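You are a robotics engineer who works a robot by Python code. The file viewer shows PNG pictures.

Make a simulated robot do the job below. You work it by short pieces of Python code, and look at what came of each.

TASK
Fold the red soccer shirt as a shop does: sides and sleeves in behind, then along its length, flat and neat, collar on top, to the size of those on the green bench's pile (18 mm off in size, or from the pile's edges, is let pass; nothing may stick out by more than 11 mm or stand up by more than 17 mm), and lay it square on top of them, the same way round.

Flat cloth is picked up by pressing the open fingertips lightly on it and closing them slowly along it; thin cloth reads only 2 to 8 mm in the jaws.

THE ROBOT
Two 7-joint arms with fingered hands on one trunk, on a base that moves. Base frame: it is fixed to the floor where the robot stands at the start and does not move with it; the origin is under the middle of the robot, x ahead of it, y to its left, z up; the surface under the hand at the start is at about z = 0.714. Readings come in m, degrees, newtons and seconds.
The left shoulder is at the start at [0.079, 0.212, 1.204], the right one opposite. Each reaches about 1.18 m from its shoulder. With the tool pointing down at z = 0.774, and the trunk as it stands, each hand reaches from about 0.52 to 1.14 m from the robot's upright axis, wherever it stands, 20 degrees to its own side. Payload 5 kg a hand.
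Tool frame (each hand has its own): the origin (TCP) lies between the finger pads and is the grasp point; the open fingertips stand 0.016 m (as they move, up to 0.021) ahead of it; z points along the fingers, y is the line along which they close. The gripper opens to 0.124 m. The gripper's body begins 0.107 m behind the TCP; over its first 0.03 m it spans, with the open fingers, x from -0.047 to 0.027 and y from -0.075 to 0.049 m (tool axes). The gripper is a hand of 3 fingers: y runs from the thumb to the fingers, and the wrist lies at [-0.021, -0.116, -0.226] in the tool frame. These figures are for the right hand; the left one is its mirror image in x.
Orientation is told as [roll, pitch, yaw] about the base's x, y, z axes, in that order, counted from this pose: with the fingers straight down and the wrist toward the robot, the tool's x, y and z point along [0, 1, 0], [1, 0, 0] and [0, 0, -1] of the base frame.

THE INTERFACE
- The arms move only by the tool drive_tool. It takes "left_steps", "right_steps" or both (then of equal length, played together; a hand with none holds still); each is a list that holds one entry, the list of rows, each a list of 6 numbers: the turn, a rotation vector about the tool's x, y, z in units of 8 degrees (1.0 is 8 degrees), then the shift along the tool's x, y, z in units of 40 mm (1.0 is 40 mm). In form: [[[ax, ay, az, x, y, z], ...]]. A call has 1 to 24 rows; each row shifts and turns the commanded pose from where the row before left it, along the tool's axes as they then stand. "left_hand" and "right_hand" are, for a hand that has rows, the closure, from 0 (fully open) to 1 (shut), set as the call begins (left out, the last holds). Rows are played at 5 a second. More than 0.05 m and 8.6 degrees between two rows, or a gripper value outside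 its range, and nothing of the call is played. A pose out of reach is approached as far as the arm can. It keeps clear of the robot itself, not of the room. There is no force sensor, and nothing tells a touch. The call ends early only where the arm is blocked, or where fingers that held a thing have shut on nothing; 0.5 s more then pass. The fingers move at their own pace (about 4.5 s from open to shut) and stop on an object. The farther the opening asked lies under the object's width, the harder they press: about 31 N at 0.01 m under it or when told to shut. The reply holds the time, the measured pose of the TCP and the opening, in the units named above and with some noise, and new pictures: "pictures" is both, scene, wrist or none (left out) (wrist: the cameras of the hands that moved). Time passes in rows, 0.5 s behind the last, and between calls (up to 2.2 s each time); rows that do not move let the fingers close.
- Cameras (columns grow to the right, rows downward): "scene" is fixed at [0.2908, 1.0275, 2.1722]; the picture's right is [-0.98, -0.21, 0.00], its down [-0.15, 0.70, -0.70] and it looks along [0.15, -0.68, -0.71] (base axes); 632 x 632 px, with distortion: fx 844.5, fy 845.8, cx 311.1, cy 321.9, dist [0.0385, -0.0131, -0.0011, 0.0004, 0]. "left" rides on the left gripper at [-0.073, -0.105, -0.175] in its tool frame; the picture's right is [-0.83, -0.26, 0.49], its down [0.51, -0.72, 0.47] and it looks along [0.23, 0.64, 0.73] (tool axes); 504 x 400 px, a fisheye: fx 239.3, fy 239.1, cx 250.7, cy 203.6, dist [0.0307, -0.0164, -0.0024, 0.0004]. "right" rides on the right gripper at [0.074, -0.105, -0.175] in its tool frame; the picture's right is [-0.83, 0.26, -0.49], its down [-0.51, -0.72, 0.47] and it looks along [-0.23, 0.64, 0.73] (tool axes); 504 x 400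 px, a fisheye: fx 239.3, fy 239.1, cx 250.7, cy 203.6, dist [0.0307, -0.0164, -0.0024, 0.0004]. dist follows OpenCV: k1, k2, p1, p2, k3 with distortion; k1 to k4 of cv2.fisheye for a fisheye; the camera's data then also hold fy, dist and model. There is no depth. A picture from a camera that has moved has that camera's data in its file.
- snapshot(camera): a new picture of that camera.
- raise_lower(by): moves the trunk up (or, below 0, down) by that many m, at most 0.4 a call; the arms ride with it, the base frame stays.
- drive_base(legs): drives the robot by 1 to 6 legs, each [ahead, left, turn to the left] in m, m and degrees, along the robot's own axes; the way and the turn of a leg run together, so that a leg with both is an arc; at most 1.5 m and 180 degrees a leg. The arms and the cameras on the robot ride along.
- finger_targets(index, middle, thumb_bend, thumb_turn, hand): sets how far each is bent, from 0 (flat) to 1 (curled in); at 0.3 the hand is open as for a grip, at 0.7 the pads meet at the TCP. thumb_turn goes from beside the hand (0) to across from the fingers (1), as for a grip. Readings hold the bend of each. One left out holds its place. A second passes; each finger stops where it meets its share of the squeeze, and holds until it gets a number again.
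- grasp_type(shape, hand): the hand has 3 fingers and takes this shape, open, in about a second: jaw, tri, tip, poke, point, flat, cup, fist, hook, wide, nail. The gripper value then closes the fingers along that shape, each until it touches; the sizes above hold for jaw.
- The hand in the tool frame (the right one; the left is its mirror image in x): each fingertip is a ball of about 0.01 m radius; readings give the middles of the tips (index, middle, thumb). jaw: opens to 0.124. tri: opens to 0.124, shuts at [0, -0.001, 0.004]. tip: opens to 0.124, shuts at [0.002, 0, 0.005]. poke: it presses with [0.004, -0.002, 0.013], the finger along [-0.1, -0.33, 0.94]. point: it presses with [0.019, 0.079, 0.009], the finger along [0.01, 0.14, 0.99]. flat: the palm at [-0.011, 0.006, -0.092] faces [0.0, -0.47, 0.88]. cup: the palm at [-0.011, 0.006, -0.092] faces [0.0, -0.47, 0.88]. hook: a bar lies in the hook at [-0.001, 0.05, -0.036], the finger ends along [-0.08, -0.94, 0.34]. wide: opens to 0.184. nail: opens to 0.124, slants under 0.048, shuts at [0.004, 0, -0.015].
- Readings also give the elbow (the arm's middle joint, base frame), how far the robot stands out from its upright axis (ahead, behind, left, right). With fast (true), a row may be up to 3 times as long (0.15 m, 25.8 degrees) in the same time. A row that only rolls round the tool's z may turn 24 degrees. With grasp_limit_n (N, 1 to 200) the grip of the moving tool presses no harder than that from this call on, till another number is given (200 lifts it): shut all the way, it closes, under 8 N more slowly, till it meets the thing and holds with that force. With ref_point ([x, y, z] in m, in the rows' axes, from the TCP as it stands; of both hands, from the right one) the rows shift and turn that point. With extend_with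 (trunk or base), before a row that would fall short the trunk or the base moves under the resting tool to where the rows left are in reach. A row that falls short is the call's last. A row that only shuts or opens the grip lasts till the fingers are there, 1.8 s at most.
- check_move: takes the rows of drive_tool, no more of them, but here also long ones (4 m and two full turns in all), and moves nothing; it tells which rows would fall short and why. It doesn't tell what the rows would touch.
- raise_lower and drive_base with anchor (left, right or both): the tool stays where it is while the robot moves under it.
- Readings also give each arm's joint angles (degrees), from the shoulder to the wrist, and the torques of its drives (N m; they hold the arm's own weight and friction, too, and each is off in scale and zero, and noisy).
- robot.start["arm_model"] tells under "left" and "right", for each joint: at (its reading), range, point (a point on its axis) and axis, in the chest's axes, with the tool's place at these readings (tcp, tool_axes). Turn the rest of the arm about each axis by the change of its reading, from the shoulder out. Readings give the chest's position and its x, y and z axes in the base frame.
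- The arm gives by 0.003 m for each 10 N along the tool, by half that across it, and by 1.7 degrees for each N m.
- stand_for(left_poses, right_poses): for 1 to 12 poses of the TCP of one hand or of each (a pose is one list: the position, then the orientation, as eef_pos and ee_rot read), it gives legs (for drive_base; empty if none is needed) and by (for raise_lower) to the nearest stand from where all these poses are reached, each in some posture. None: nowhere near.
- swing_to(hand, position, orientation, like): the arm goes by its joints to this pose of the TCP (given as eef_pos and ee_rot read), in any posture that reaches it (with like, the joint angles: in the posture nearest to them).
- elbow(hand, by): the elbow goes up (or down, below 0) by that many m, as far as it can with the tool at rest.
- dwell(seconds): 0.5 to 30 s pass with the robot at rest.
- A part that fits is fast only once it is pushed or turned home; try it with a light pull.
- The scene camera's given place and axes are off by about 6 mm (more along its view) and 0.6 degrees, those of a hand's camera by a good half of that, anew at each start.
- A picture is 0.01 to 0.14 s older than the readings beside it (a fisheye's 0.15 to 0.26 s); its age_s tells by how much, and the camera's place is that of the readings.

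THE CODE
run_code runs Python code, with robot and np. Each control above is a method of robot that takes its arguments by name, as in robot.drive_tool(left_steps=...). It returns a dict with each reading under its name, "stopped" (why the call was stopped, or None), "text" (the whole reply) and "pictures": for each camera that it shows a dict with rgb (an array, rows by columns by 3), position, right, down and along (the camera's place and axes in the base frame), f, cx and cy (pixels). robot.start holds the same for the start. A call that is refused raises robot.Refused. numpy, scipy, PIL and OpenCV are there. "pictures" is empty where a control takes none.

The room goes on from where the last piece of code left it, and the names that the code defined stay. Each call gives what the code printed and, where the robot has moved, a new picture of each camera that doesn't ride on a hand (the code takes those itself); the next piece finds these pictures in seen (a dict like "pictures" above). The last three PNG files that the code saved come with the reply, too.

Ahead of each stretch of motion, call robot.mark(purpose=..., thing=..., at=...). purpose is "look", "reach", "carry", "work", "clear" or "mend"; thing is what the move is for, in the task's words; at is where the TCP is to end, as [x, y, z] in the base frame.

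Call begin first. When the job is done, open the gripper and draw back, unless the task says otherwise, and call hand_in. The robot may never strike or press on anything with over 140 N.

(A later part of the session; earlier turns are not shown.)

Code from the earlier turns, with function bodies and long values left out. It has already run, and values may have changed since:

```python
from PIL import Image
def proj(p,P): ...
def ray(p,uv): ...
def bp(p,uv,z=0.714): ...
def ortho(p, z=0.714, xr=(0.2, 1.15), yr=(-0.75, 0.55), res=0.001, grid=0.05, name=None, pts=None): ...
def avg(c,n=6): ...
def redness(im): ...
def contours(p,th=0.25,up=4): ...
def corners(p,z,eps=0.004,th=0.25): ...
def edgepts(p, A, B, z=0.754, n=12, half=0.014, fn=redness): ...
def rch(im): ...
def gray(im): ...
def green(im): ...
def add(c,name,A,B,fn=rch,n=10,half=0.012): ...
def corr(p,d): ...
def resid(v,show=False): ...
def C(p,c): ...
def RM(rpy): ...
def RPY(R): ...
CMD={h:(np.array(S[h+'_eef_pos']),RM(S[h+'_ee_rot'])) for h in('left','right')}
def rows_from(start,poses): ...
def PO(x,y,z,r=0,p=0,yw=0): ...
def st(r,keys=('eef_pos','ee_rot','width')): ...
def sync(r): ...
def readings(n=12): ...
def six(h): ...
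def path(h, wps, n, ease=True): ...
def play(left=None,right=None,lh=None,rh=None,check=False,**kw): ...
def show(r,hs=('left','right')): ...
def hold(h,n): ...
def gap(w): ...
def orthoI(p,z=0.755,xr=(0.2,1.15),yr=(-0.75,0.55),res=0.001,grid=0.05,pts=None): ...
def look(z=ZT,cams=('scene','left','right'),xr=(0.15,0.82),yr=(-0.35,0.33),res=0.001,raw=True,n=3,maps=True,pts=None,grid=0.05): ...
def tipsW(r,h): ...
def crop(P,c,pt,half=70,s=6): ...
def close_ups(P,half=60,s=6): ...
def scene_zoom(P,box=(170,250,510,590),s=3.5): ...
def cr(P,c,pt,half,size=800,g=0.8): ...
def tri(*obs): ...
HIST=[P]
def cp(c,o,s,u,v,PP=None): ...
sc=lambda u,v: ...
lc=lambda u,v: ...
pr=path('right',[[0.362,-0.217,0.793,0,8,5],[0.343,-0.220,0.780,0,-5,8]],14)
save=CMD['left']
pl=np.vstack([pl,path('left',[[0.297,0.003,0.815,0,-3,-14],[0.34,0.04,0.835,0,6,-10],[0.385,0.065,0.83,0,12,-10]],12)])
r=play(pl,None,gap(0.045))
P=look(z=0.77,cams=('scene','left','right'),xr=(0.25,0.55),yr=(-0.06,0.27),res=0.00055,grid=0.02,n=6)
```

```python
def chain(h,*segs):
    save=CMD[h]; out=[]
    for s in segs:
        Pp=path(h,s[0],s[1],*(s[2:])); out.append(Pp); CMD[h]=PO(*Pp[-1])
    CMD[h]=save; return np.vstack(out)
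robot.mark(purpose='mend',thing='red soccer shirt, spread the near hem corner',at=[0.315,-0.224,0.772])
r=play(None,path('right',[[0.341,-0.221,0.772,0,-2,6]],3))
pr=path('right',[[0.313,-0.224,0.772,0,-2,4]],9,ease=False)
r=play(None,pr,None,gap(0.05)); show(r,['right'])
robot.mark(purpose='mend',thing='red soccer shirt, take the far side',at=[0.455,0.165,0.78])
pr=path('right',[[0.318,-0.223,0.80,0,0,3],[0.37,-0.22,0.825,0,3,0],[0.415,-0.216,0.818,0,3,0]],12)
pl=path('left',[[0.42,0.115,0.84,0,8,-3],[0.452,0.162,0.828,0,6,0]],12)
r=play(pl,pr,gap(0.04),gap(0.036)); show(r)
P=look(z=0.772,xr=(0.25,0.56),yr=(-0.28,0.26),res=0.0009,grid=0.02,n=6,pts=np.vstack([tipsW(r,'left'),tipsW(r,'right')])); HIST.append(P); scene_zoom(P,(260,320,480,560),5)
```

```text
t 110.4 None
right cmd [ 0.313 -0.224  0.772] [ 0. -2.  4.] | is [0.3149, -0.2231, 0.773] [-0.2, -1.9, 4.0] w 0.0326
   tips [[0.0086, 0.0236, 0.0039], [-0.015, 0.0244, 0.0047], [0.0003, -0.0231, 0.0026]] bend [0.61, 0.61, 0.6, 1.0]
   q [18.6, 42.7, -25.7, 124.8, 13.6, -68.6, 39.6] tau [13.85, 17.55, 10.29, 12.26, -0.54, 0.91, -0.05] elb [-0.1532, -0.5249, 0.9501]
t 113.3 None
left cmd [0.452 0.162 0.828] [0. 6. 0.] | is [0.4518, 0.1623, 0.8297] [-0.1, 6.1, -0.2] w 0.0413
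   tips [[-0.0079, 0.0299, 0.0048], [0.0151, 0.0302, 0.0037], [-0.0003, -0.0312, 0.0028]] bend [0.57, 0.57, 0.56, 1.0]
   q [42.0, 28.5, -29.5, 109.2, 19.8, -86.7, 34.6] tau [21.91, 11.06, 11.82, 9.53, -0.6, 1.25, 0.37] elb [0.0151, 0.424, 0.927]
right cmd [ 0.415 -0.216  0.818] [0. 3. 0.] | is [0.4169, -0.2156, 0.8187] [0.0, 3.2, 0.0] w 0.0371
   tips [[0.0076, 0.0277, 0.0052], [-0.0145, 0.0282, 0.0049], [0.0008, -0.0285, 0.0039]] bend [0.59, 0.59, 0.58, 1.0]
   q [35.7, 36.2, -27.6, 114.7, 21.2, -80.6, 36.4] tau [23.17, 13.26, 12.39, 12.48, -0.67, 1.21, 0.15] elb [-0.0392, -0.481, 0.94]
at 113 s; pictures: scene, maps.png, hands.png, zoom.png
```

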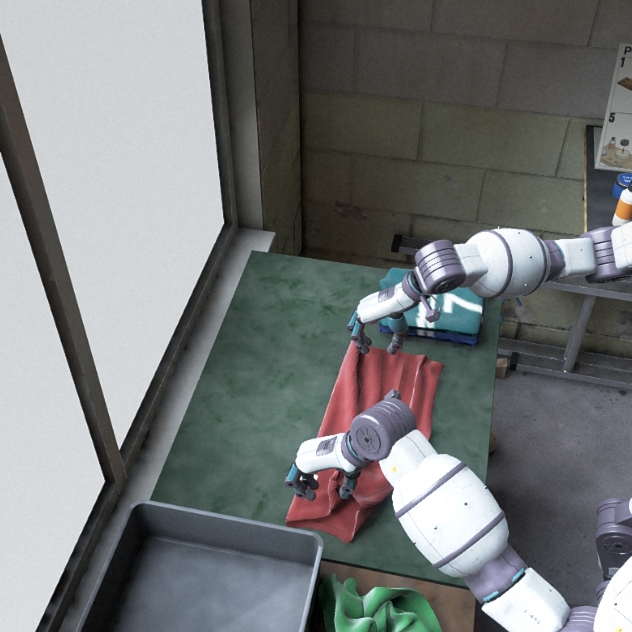

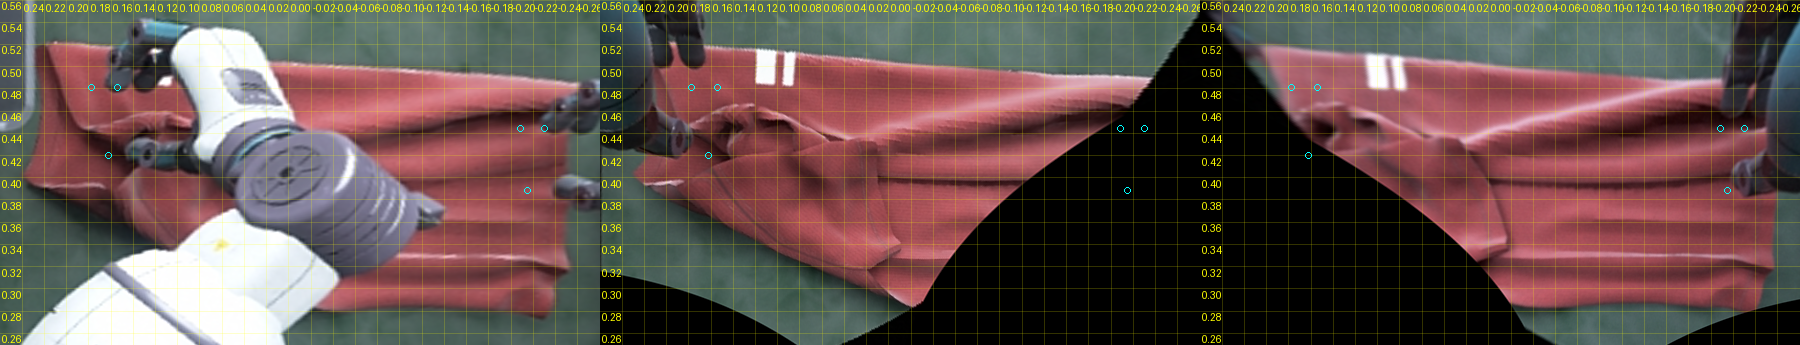

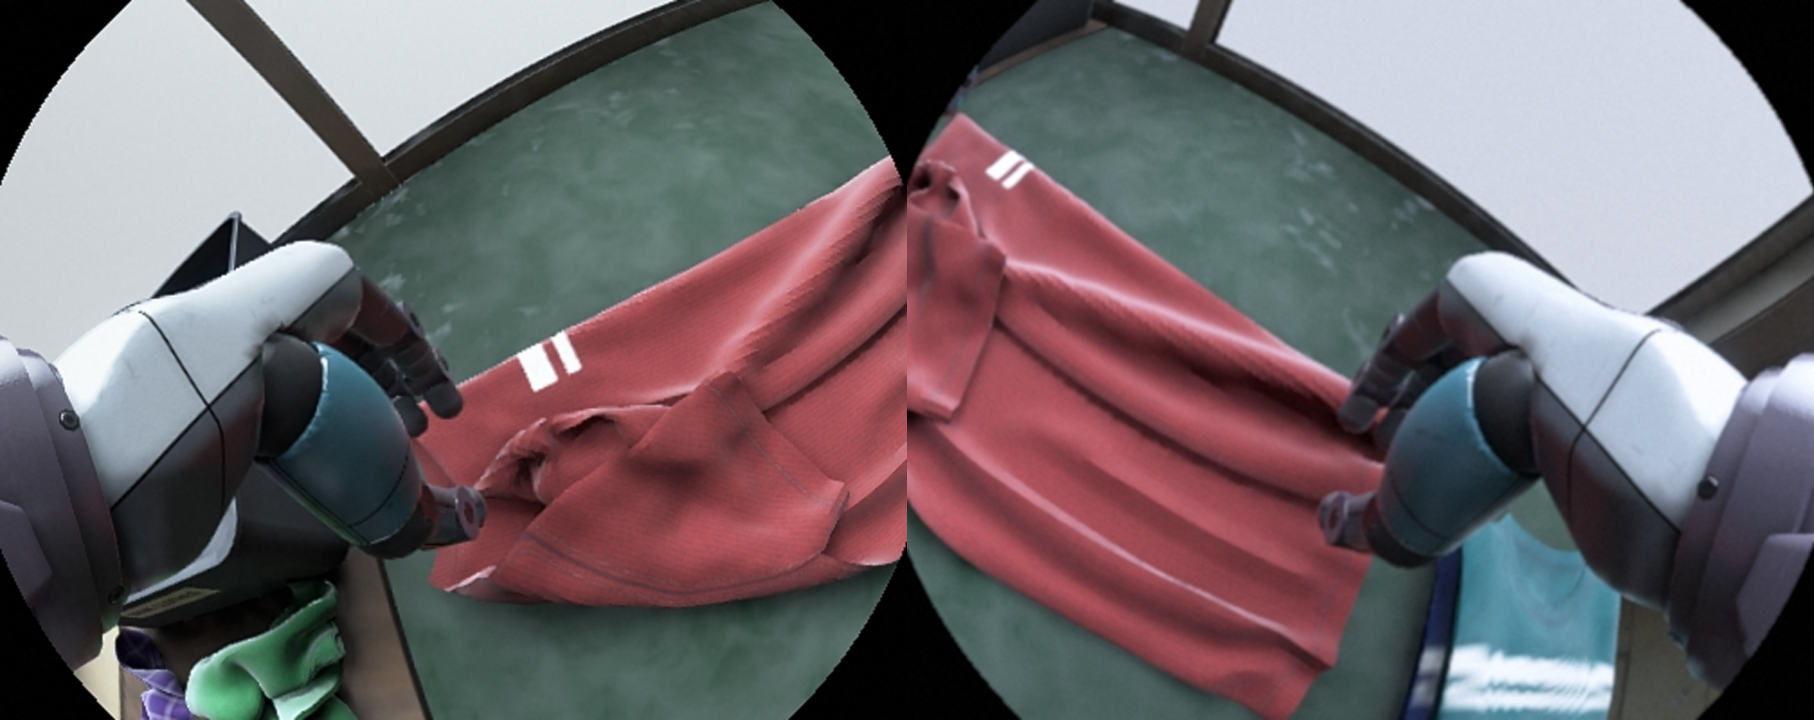

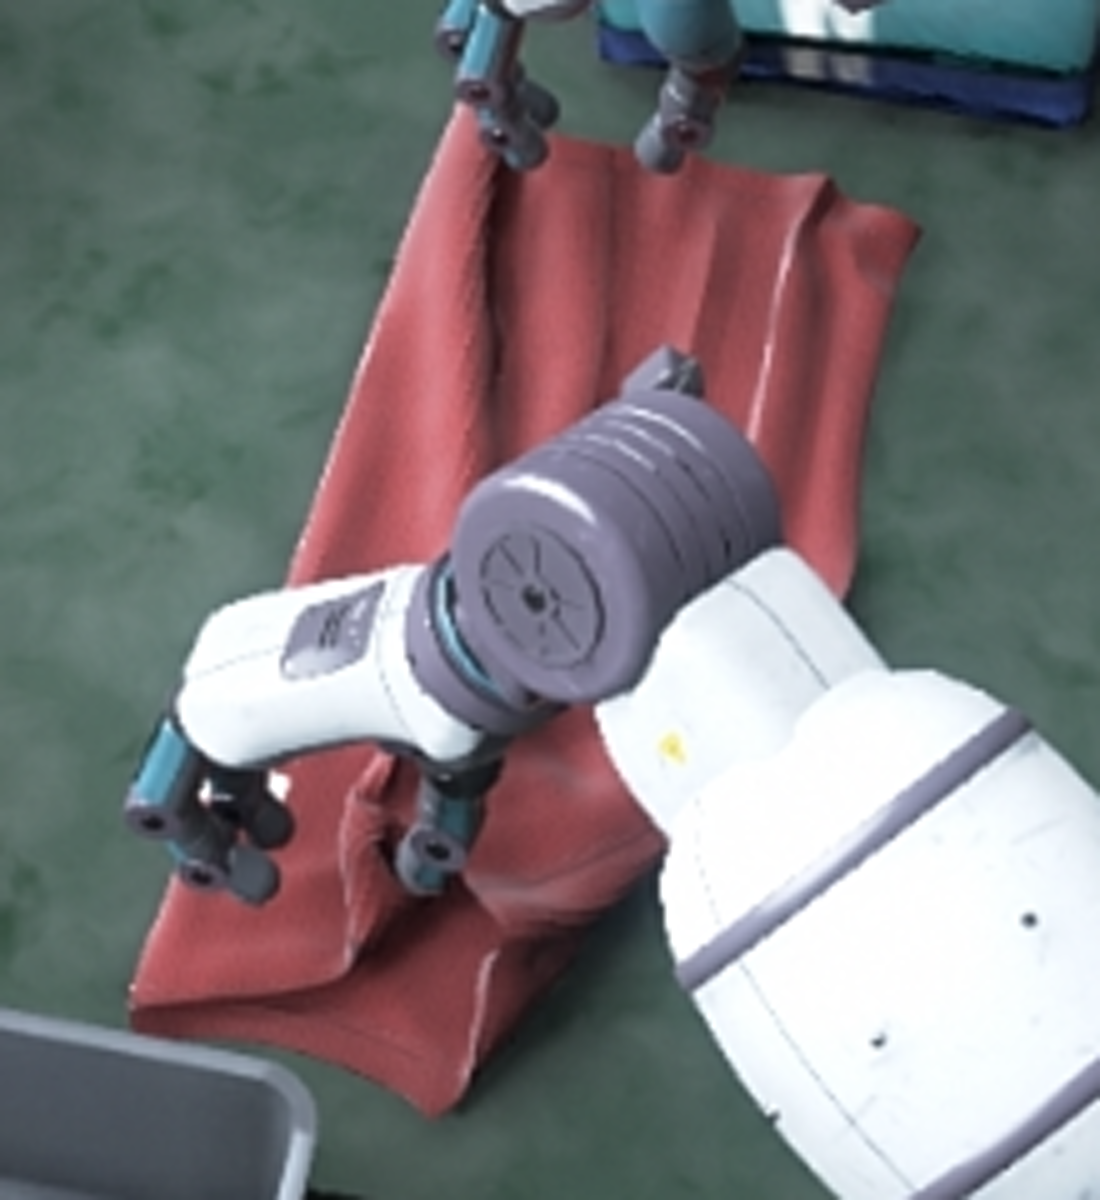

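```python
r=play(path('left',[[0.454,0.160,0.780,0,-1,0]],6),path('right',[[0.413,-0.216,0.775,0,-2,0]],6)); show(r)
r=play(hold('left',9),hold('right',9),1.0,1.0); show(r)
P=look(maps=False,raw=False); close_ups(P,80,4)
robot.mark(purpose='mend',thing='red soccer shirt, open the far side out again',at=[0.62,0.18,0.785])
r=play(path('left',[[0.46,0.161,0.797,0,0,0],[0.485,0.165,0.815,0,0,0]],6),path('right',[[0.42,-0.216,0.795,0,0,0],[0.45,-0.215,0.822,0,0,0]],6)); show(r)
P=look(maps=False); HIST.append(P); scene_zoom(P,(240,320,460,560),5)
```

```text
t 115.0 None
left cmd [0.454 0.16  0.78 ] [ 0. -1.  0.] | is [0.4545, 0.16, 0.7821] [-0.2, -0.9, -0.2] w 0.0413
   tips [[-0.0079, 0.0299, 0.0048], [0.0151, 0.0302, 0.0037], [-0.0003, -0.0312, 0.0028]] bend [0.57, 0.57, 0.56, 1.0]
   q [36.5, 28.7, -30.5, 108.3, 12.3, -75.2, 36.4] tau [18.92, 12.01, 10.98, 11.07, -0.7, 1.36, 0.47] elb [-0.023, 0.4251, 0.9109]
right cmd [ 0.413 -0.216  0.775] [ 0. -2.  0.] | is [0.4147, -0.2151, 0.7757] [0.1, -1.9, 0.0] w 0.0371
   tips [[0.0076, 0.0277, 0.0052], [-0.0148, 0.0278, 0.0051], [0.0008, -0.0285, 0.0039]] bend [0.59, 0.59, 0.58, 1.0]
   q [30.5, 35.9, -27.9, 113.4, 14.6, -71.1, 37.8] tau [21.28, 13.93, 11.77, 13.12, -0.74, 1.24, 0.15] elb [-0.0731, -0.4789, 0.928]
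t 119.0 None
left cmd [0.454 0.16  0.78 ] [ 0. -1.  0.] | is [0.4542, 0.1601, 0.7821] [-0.2, -0.9, -0.2] w 0.0
   tips [[-0.0089, 0.0049, 0.0046], [0.0148, 0.0025, 0.0037], [0.001, -0.0127, 0.0038]] bend [0.69, 0.72, 0.7, 1.0]
   q [36.5, 28.7, -30.5, 108.3, 12.3, -75.2, 36.4] tau [20.13, 11.75, 10.87, 10.6, -0.53, 1.26, 0.35] elb [-0.023, 0.4251, 0.9109]
right cmd [ 0.413 -0.216  0.775] [ 0. -2.  0.] | is [0.4145, -0.2151, 0.7758] [0.2, -1.9, 0.0] w 0.0
   tips [[0.0085, 0.0032, 0.0049], [-0.0163, -0.0005, 0.0043], [-0.0005, -0.0126, 0.0032]] bend [0.7, 0.72, 0.7, 1.0]
   q [30.5, 35.9, -27.9, 113.4, 14.7, -71.1, 37.7] tau [21.0, 14.36, 11.1, 13.21, -0.52, 1.0, 0.15] elb [-0.0731, -0.4789, 0.928]
t 121.3 None
left cmd [0.485 0.165 0.815] [0. 0. 0.] | is [0.4848, 0.1653, 0.8166] [0.0, 0.0, -0.3] w 0.0
   tips [[-0.0089, 0.0049, 0.0046], [0.0148, 0.0025, 0.0037], [0.001, -0.0127, 0.0038]] bend [0.69, 0.72, 0.7, 1.0]
   q [41.3, 27.9, -29.6, 106.3, 15.5, -78.6, 34.0] tau [22.43, 10.74, 12.21, 9.86, -0.61, 1.3, 0.32] elb [0.0111, 0.419, 0.9228]
right cmd [ 0.45  -0.215  0.822] [0. 0. 0.] | is [0.4513, -0.2146, 0.8219] [-0.2, -0.1, 0.1] w 0.0
   tips [[0.0085, 0.0032, 0.0049], [-0.0163, -0.0005, 0.0043], [0.0006, -0.0122, 0.0027]] bend [0.7, 0.72, 0.7, 1.0]
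   q [37.6, 34.6, -27.7, 111.5, 19.2, -77.4, 34.9] tau [24.99, 13.41, 12.35, 13.35, -0.76, 1.33, 0.19] elb [-0.0252, -0.4701, 0.938]
at 122 s; pictures: scene, close.png, hands.png, zoom.png
```

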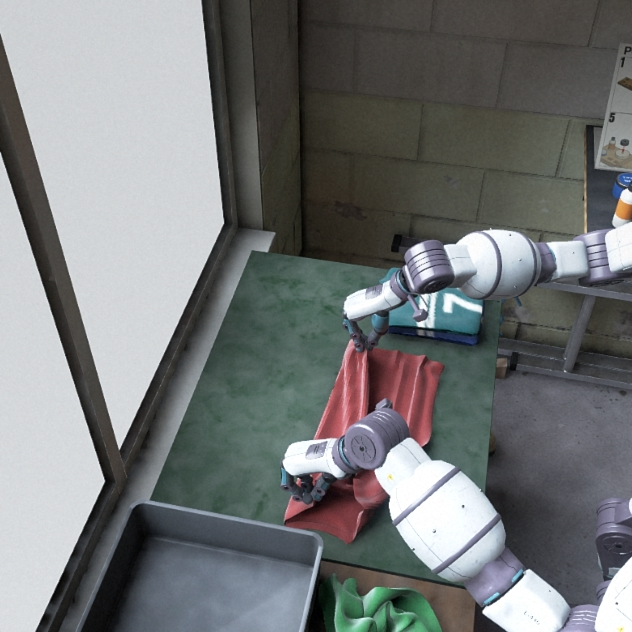

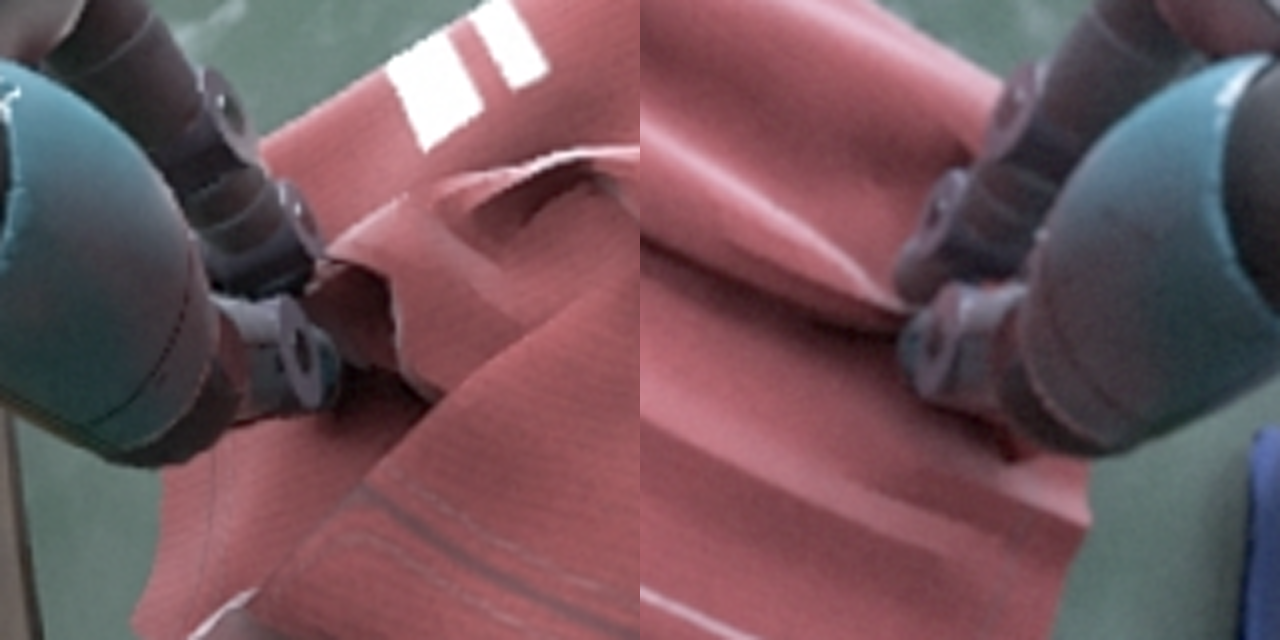

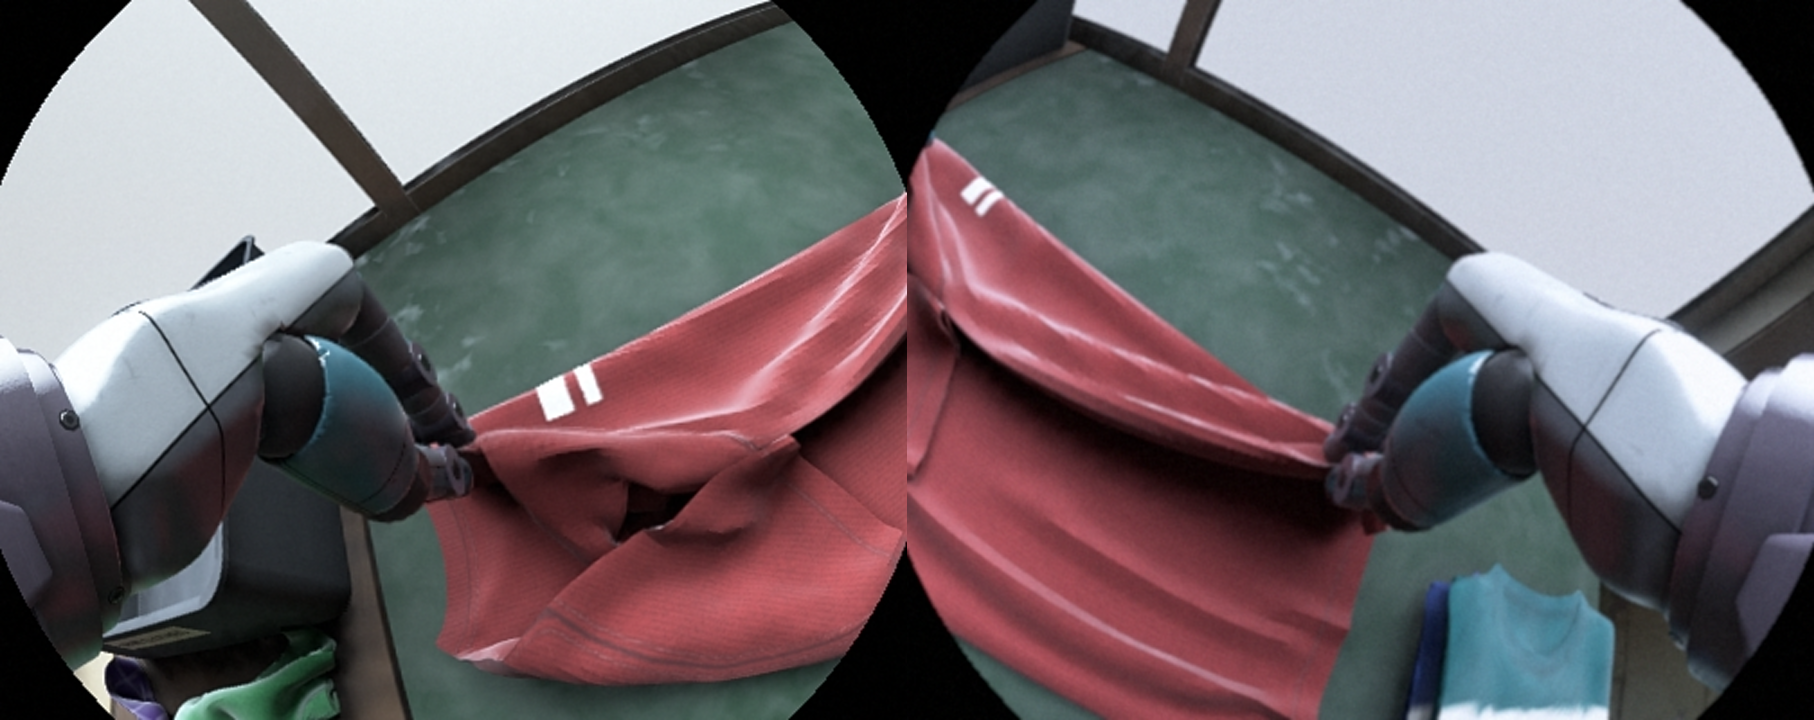

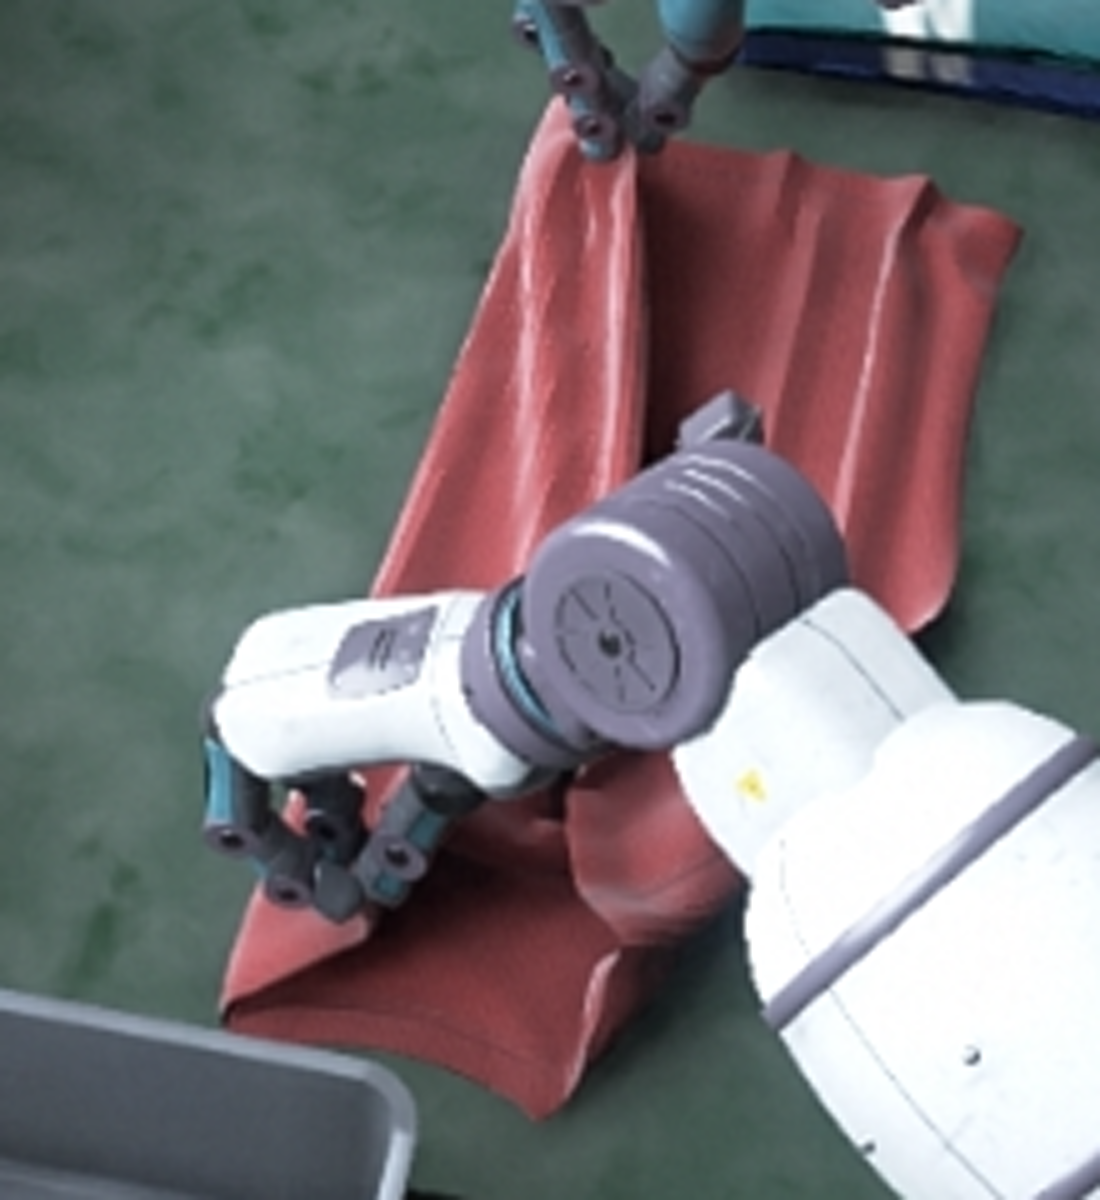

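```python
pl=path('left',[[0.535,0.172,0.848,0,3,0],[0.60,0.178,0.825,0,10,0],[0.645,0.180,0.79,0,15,0]],18)
pr=path('right',[[0.505,-0.213,0.858,0,3,0],[0.59,-0.212,0.83,0,10,0],[0.655,-0.212,0.79,0,15,0]],18)
play(pl,pr,check=True)
r=play(pl,pr); show(r)
P=look(z=0.762,xr=(0.25,0.7),yr=(-0.3,0.28),res=0.001); HIST.append(P); scene_zoom(P,(200,320,460,560),4.5)
```

```text
left_steps max step 0.014 1.5
right_steps max step 0.017 1.4
['every row is in reach']
t 128.2 None
left cmd [0.645 0.18  0.79 ] [ 0. 15.  0.] | is [0.6448, 0.1807, 0.7925] [-0.1, 14.9, -0.1] w 0.0
   tips [[-0.008, 0.0042, 0.005], [0.0148, 0.0026, 0.0055], [0.0032, -0.011, 0.0037]] bend [0.7, 0.71, 0.7, 1.0]
   q [64.0, 16.7, -31.2, 64.9, 25.8, -78.0, 19.6] tau [33.67, 5.94, 8.85, 10.97, -0.28, 1.09, 0.37] elb [0.169, 0.3311, 1.002]
right cmd [ 0.655 -0.212  0.79 ] [ 0. 15.  0.] | is [0.6564, -0.2115, 0.7904] [0.0, 14.9, 0.2] w 0.0
   tips [[0.0103, 0.0025, 0.0047], [-0.0163, -0.0005, 0.0043], [-0.0001, -0.012, 0.0043]] bend [0.7, 0.72, 0.7, 1.0]
   q [65.8, 18.3, -32.4, 61.6, 28.4, -75.7, 17.5] tau [43.3, 6.4, 9.92, 13.19, -0.22, 0.99, 0.04] elb [0.1742, -0.345, 1.0151]
at 129 s; pictures: scene, maps.png, hands.png, zoom.png
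```

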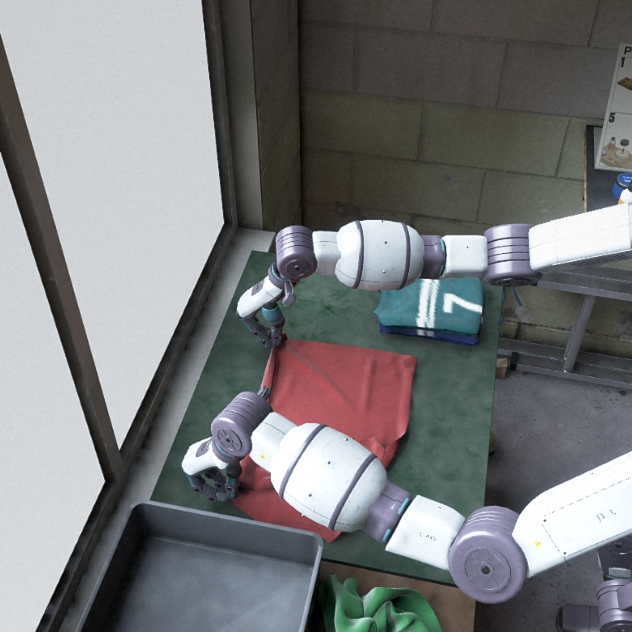

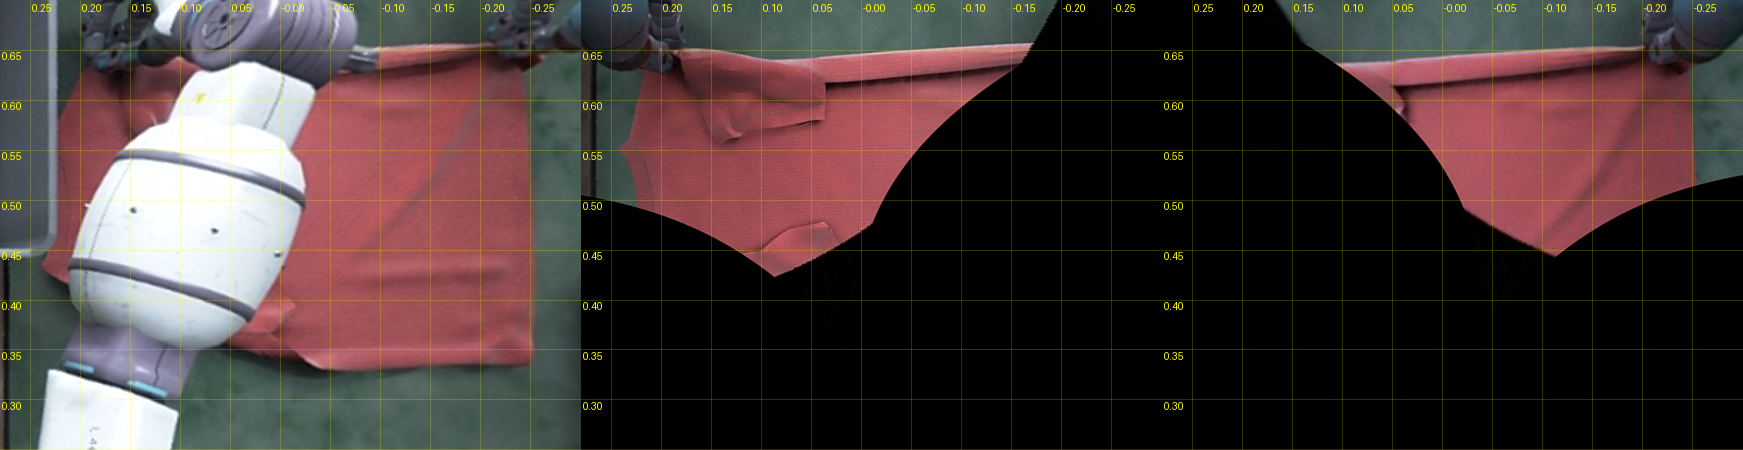

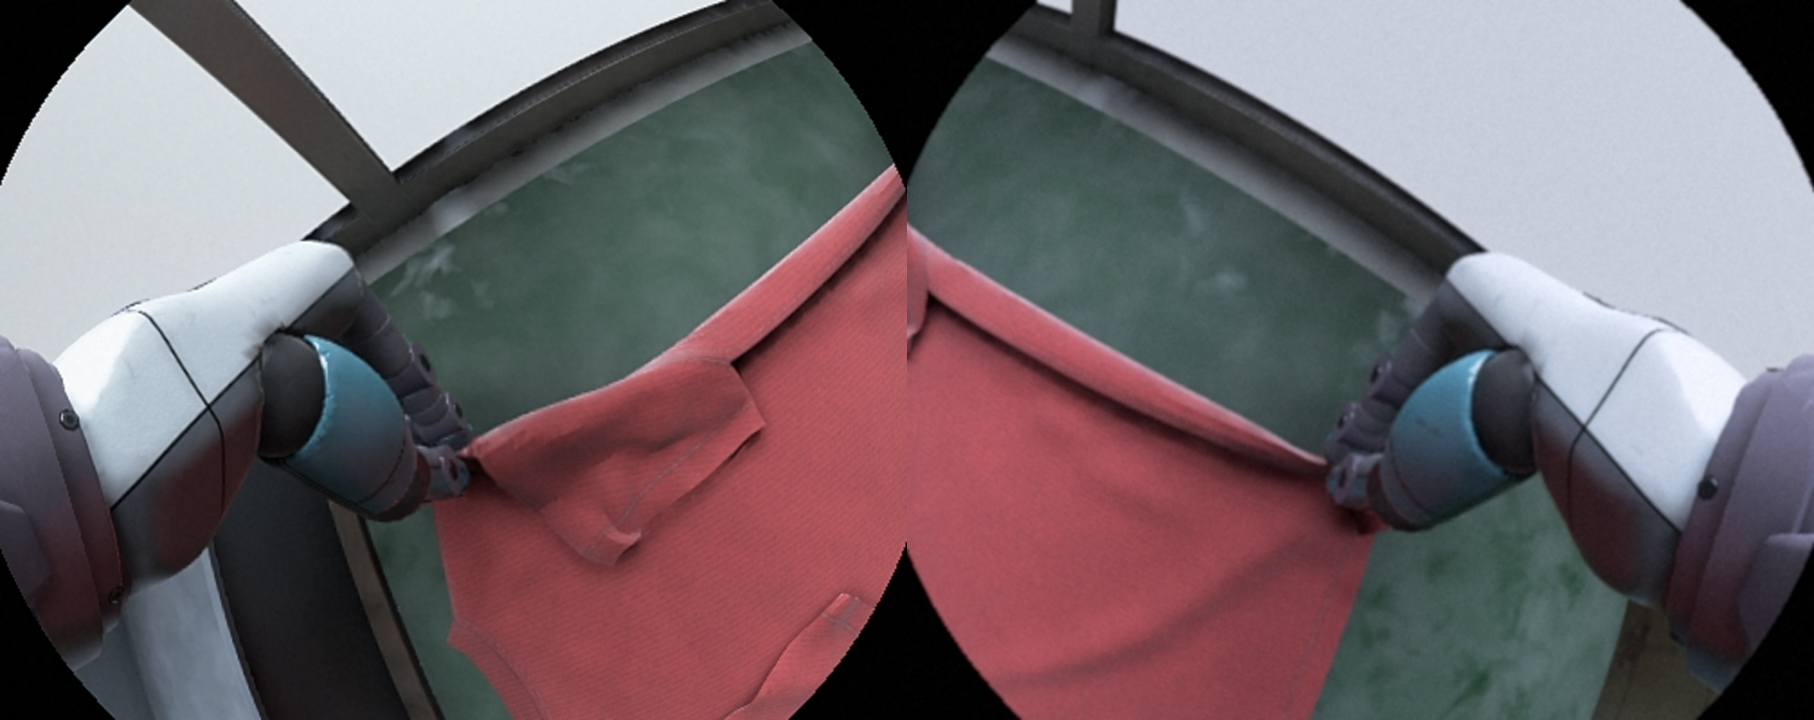

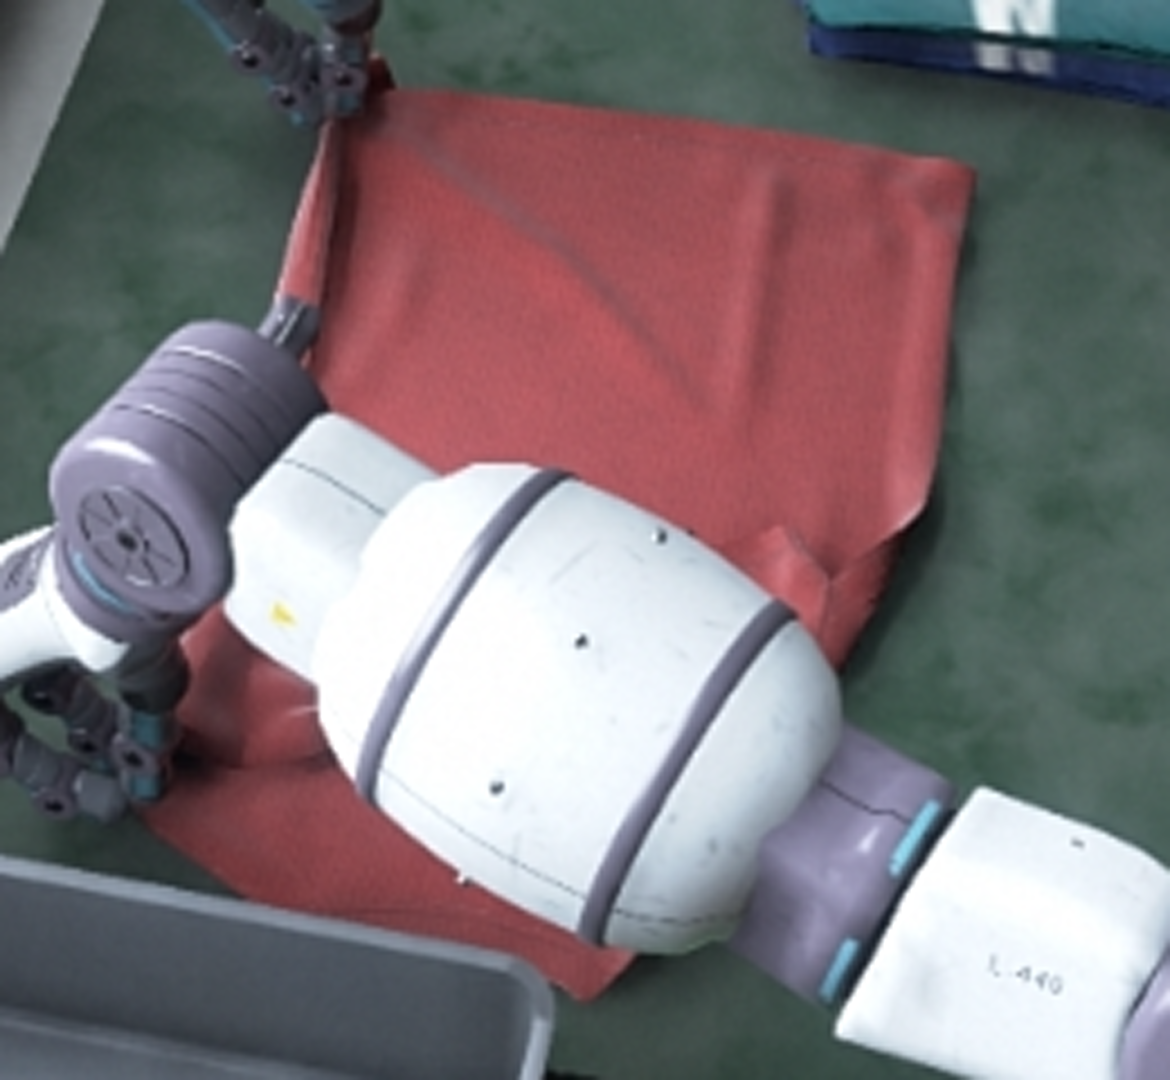

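```python
robot.mark(purpose='mend',thing='red soccer shirt, take the near sleeve by its tip',at=[0.45,0.05,0.78])
pl=chain('left',([[0.648,0.180,0.786,0,3,0]],8,False),([[0.648,0.178,0.82,0,3,0],[0.56,0.12,0.85,0,8,0],[0.46,0.055,0.832,0,10,0]],16))
r=play(pl,None,gap(0.042)); show(r)
P=look(z=0.768,cams=('scene','left'),xr=(0.3,0.68),yr=(-0.08,0.27),res=0.00042,grid=0.02,n=6,pts=tipsW(r,'left')); HIST.append(P)
```

```text
t 133.9 None
left cmd [0.46  0.055 0.832] [ 0. 10.  0.] | is [0.4596, 0.0554, 0.834] [-0.2, 9.8, 0.1] w 0.0416
   tips [[-0.0085, 0.0312, 0.0045], [0.0159, 0.031, 0.0042], [0.0002, -0.0324, 0.0043]] bend [0.56, 0.57, 0.57, 1.0]
   q [47.9, 18.6, -35.9, 104.0, 15.7, -93.6, 38.4] tau [25.23, 2.68, 9.7, 10.19, -0.46, 0.92, 0.37] elb [0.066, 0.344, 0.9201]
right cmd [ 0.655 -0.212  0.79 ] [ 0. 15.  0.] | is [0.6561, -0.2115, 0.7907] [-0.1, 14.7, 0.2] w 0.0
   tips [[0.0103, 0.0025, 0.0047], [-0.0163, -0.0005, 0.0043], [0.0014, -0.0127, 0.0039]] bend [0.7, 0.72, 0.7, 1.0]
   q [65.7, 18.4, -32.4, 61.8, 28.4, -75.7, 17.6] tau [43.71, 5.9, 10.03, 13.58, -0.26, 1.02, -0.01] elb [0.174, -0.3453, 1.0138]
at 134 s; pictures: scene, maps.png, hands.png
```

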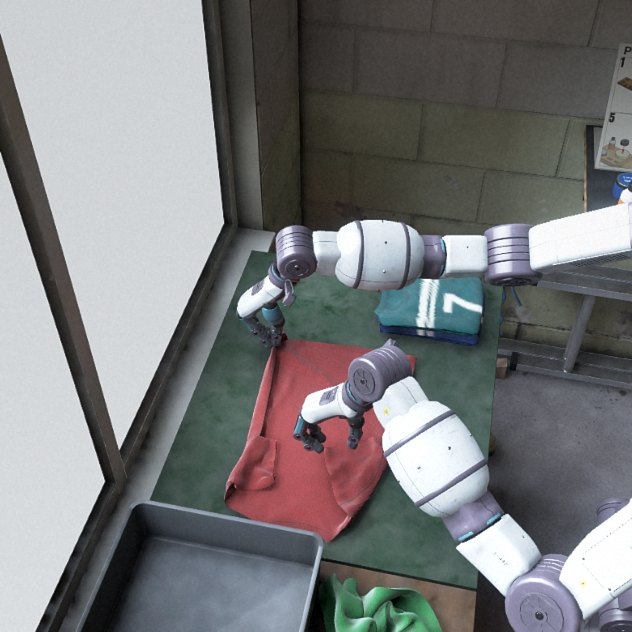

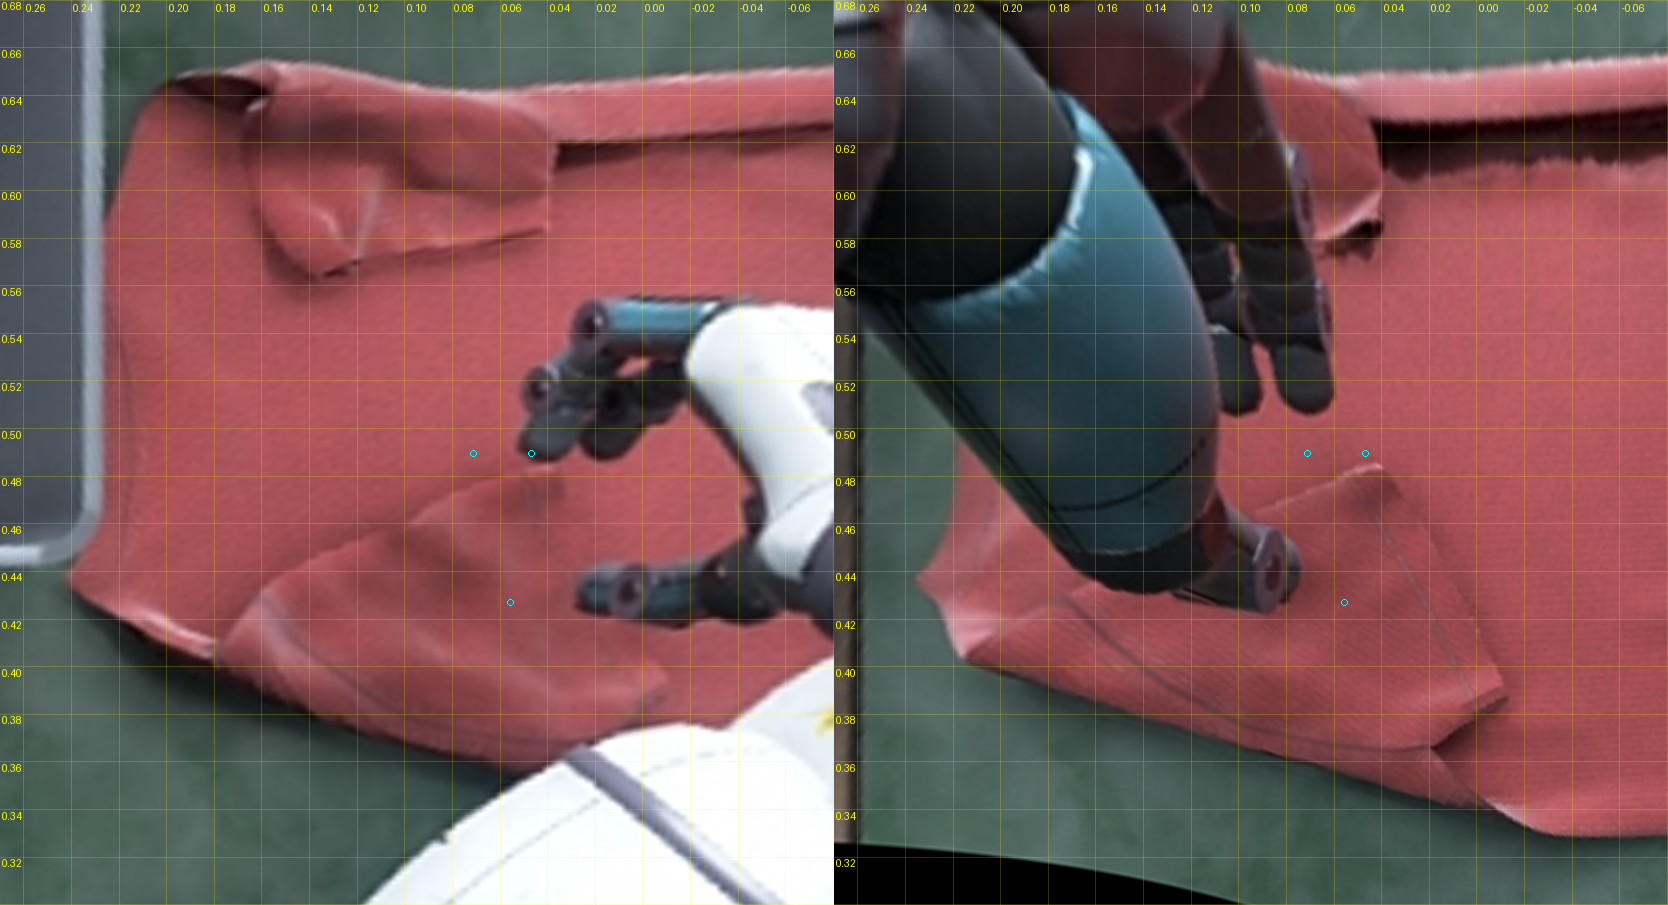

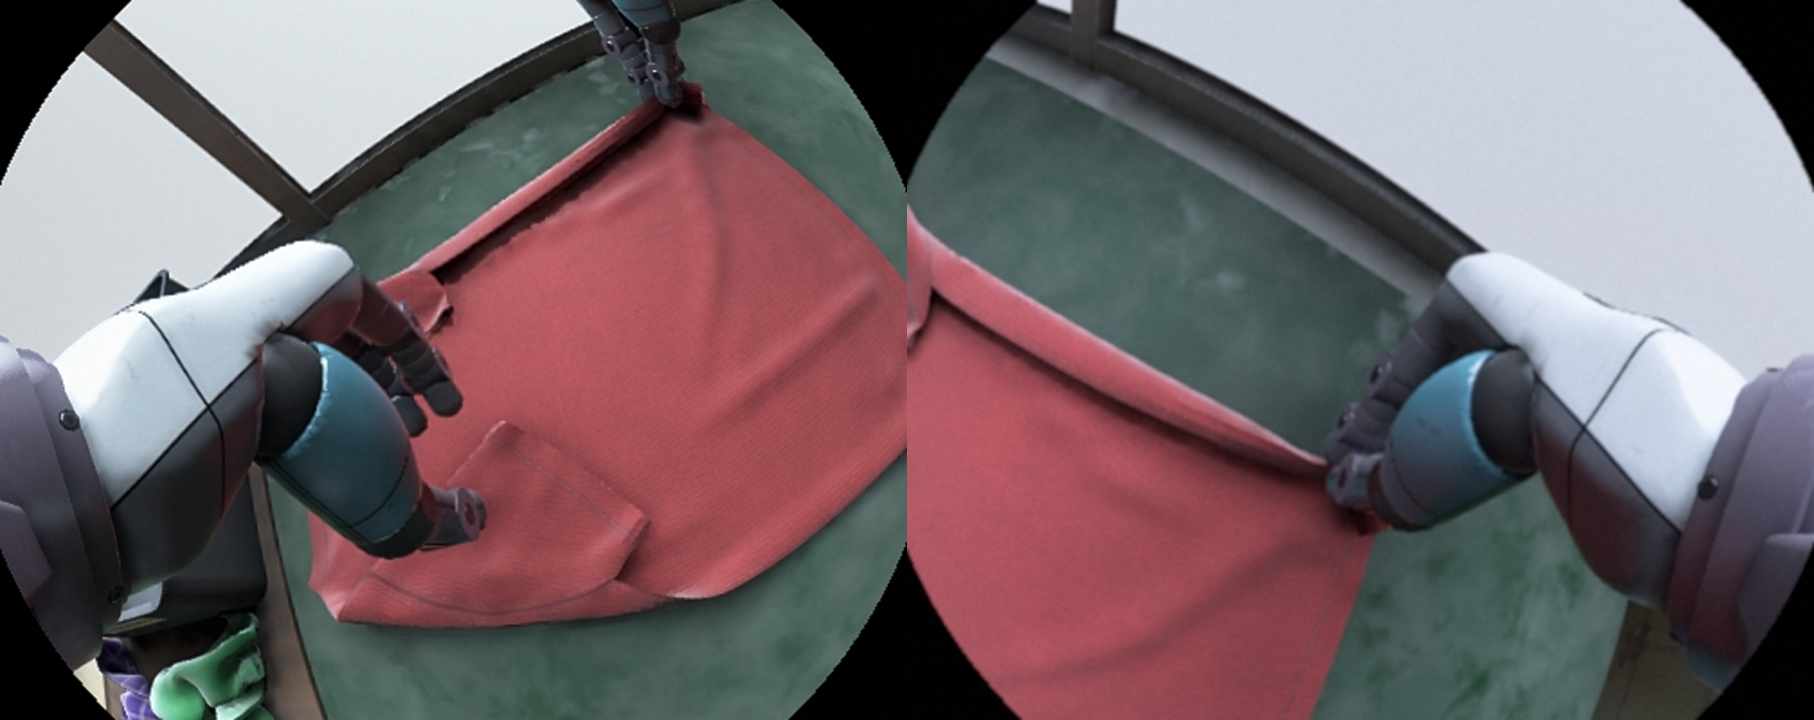

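```python
pl=path('left',[[0.445,0.060,0.805,0,1,-8],[0.440,0.062,0.778,0,-0.5,-10]],7)
r=play(pl,None,gap(0.045)); show(r,['left']); print(tipsW(r,'left'))
r=play(hold('left',10),None,1.0); show(r,['left'])
P=look(maps=False,raw=False); a=cr(P,'left',CMD['left'][0]+[0,0,-0.01],80,700)
robot.mark(purpose='mend',thing='red soccer shirt, draw the near sleeve out',at=[0.26,0.12,0.785])
r=play(path('left',[[0.436,0.064,0.792,0,0,-8],[0.422,0.070,0.812,0,0,-4]],4)); show(r,['left'])
P=look(maps=False); HIST.append(P);Image.fromarray(a).save('close.png')
```

```text
t 135.8 None
left cmd [0.44  0.062 0.778] [ -0.   -0.5 -10. ] | is [0.4406, 0.062, 0.7795] [0.0, -0.6, -9.8] w 0.0445
   tips [[-0.0086, 0.0321, 0.0044], [0.0161, 0.0322, 0.0053], [-0.0002, -0.0346, 0.0041]] bend [0.56, 0.56, 0.56, 1.0]
   q [40.3, 24.7, -38.8, 107.8, 12.3, -75.3, 34.2] tau [20.96, 6.89, 11.13, 10.23, -0.53, 1.28, 0.34] elb [0.006, 0.3909, 0.906]
[[0.4708 0.0481 0.7754]
 [0.4751 0.0724 0.7745]
 [0.4065 0.0677 0.775 ]]
t 140.0 None
left cmd [0.44  0.062 0.778] [ -0.   -0.5 -10. ] | is [0.4402, 0.0623, 0.7798] [0.0, -0.6, -9.8] w 0.0
   tips [[-0.009, 0.0044, 0.006], [0.0163, 0.0032, 0.0037], [0.0009, -0.0126, 0.0052]] bend [0.68, 0.71, 0.7, 1.0]
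   q [40.3, 24.8, -38.7, 107.8, 12.3, -75.4, 34.2] tau [21.57, 6.1, 10.77, 10.14, -0.56, 1.23, 0.52] elb [0.0051, 0.3911, 0.906]
left origin 178 172 scale 4.375
t 141.9 None
left cmd [0.422 0.07  0.812] [ 0.  0. -4.] | is [0.4224, 0.0702, 0.8138] [-0.1, 0.0, -4.3] w 0.0
   tips [[-0.009, 0.0044, 0.006], [0.0163, 0.0032, 0.0037], [0.0009, -0.0126, 0.0052]] bend [0.68, 0.71, 0.7, 1.0]
   q [39.6, 24.4, -37.0, 113.1, 9.9, -82.9, 38.5] tau [19.03, 6.82, 8.85, 10.16, -0.6, 1.25, 0.37] elb [0.001, 0.39, 0.903]
at 142 s; pictures: scene, hands.png, close.png
```

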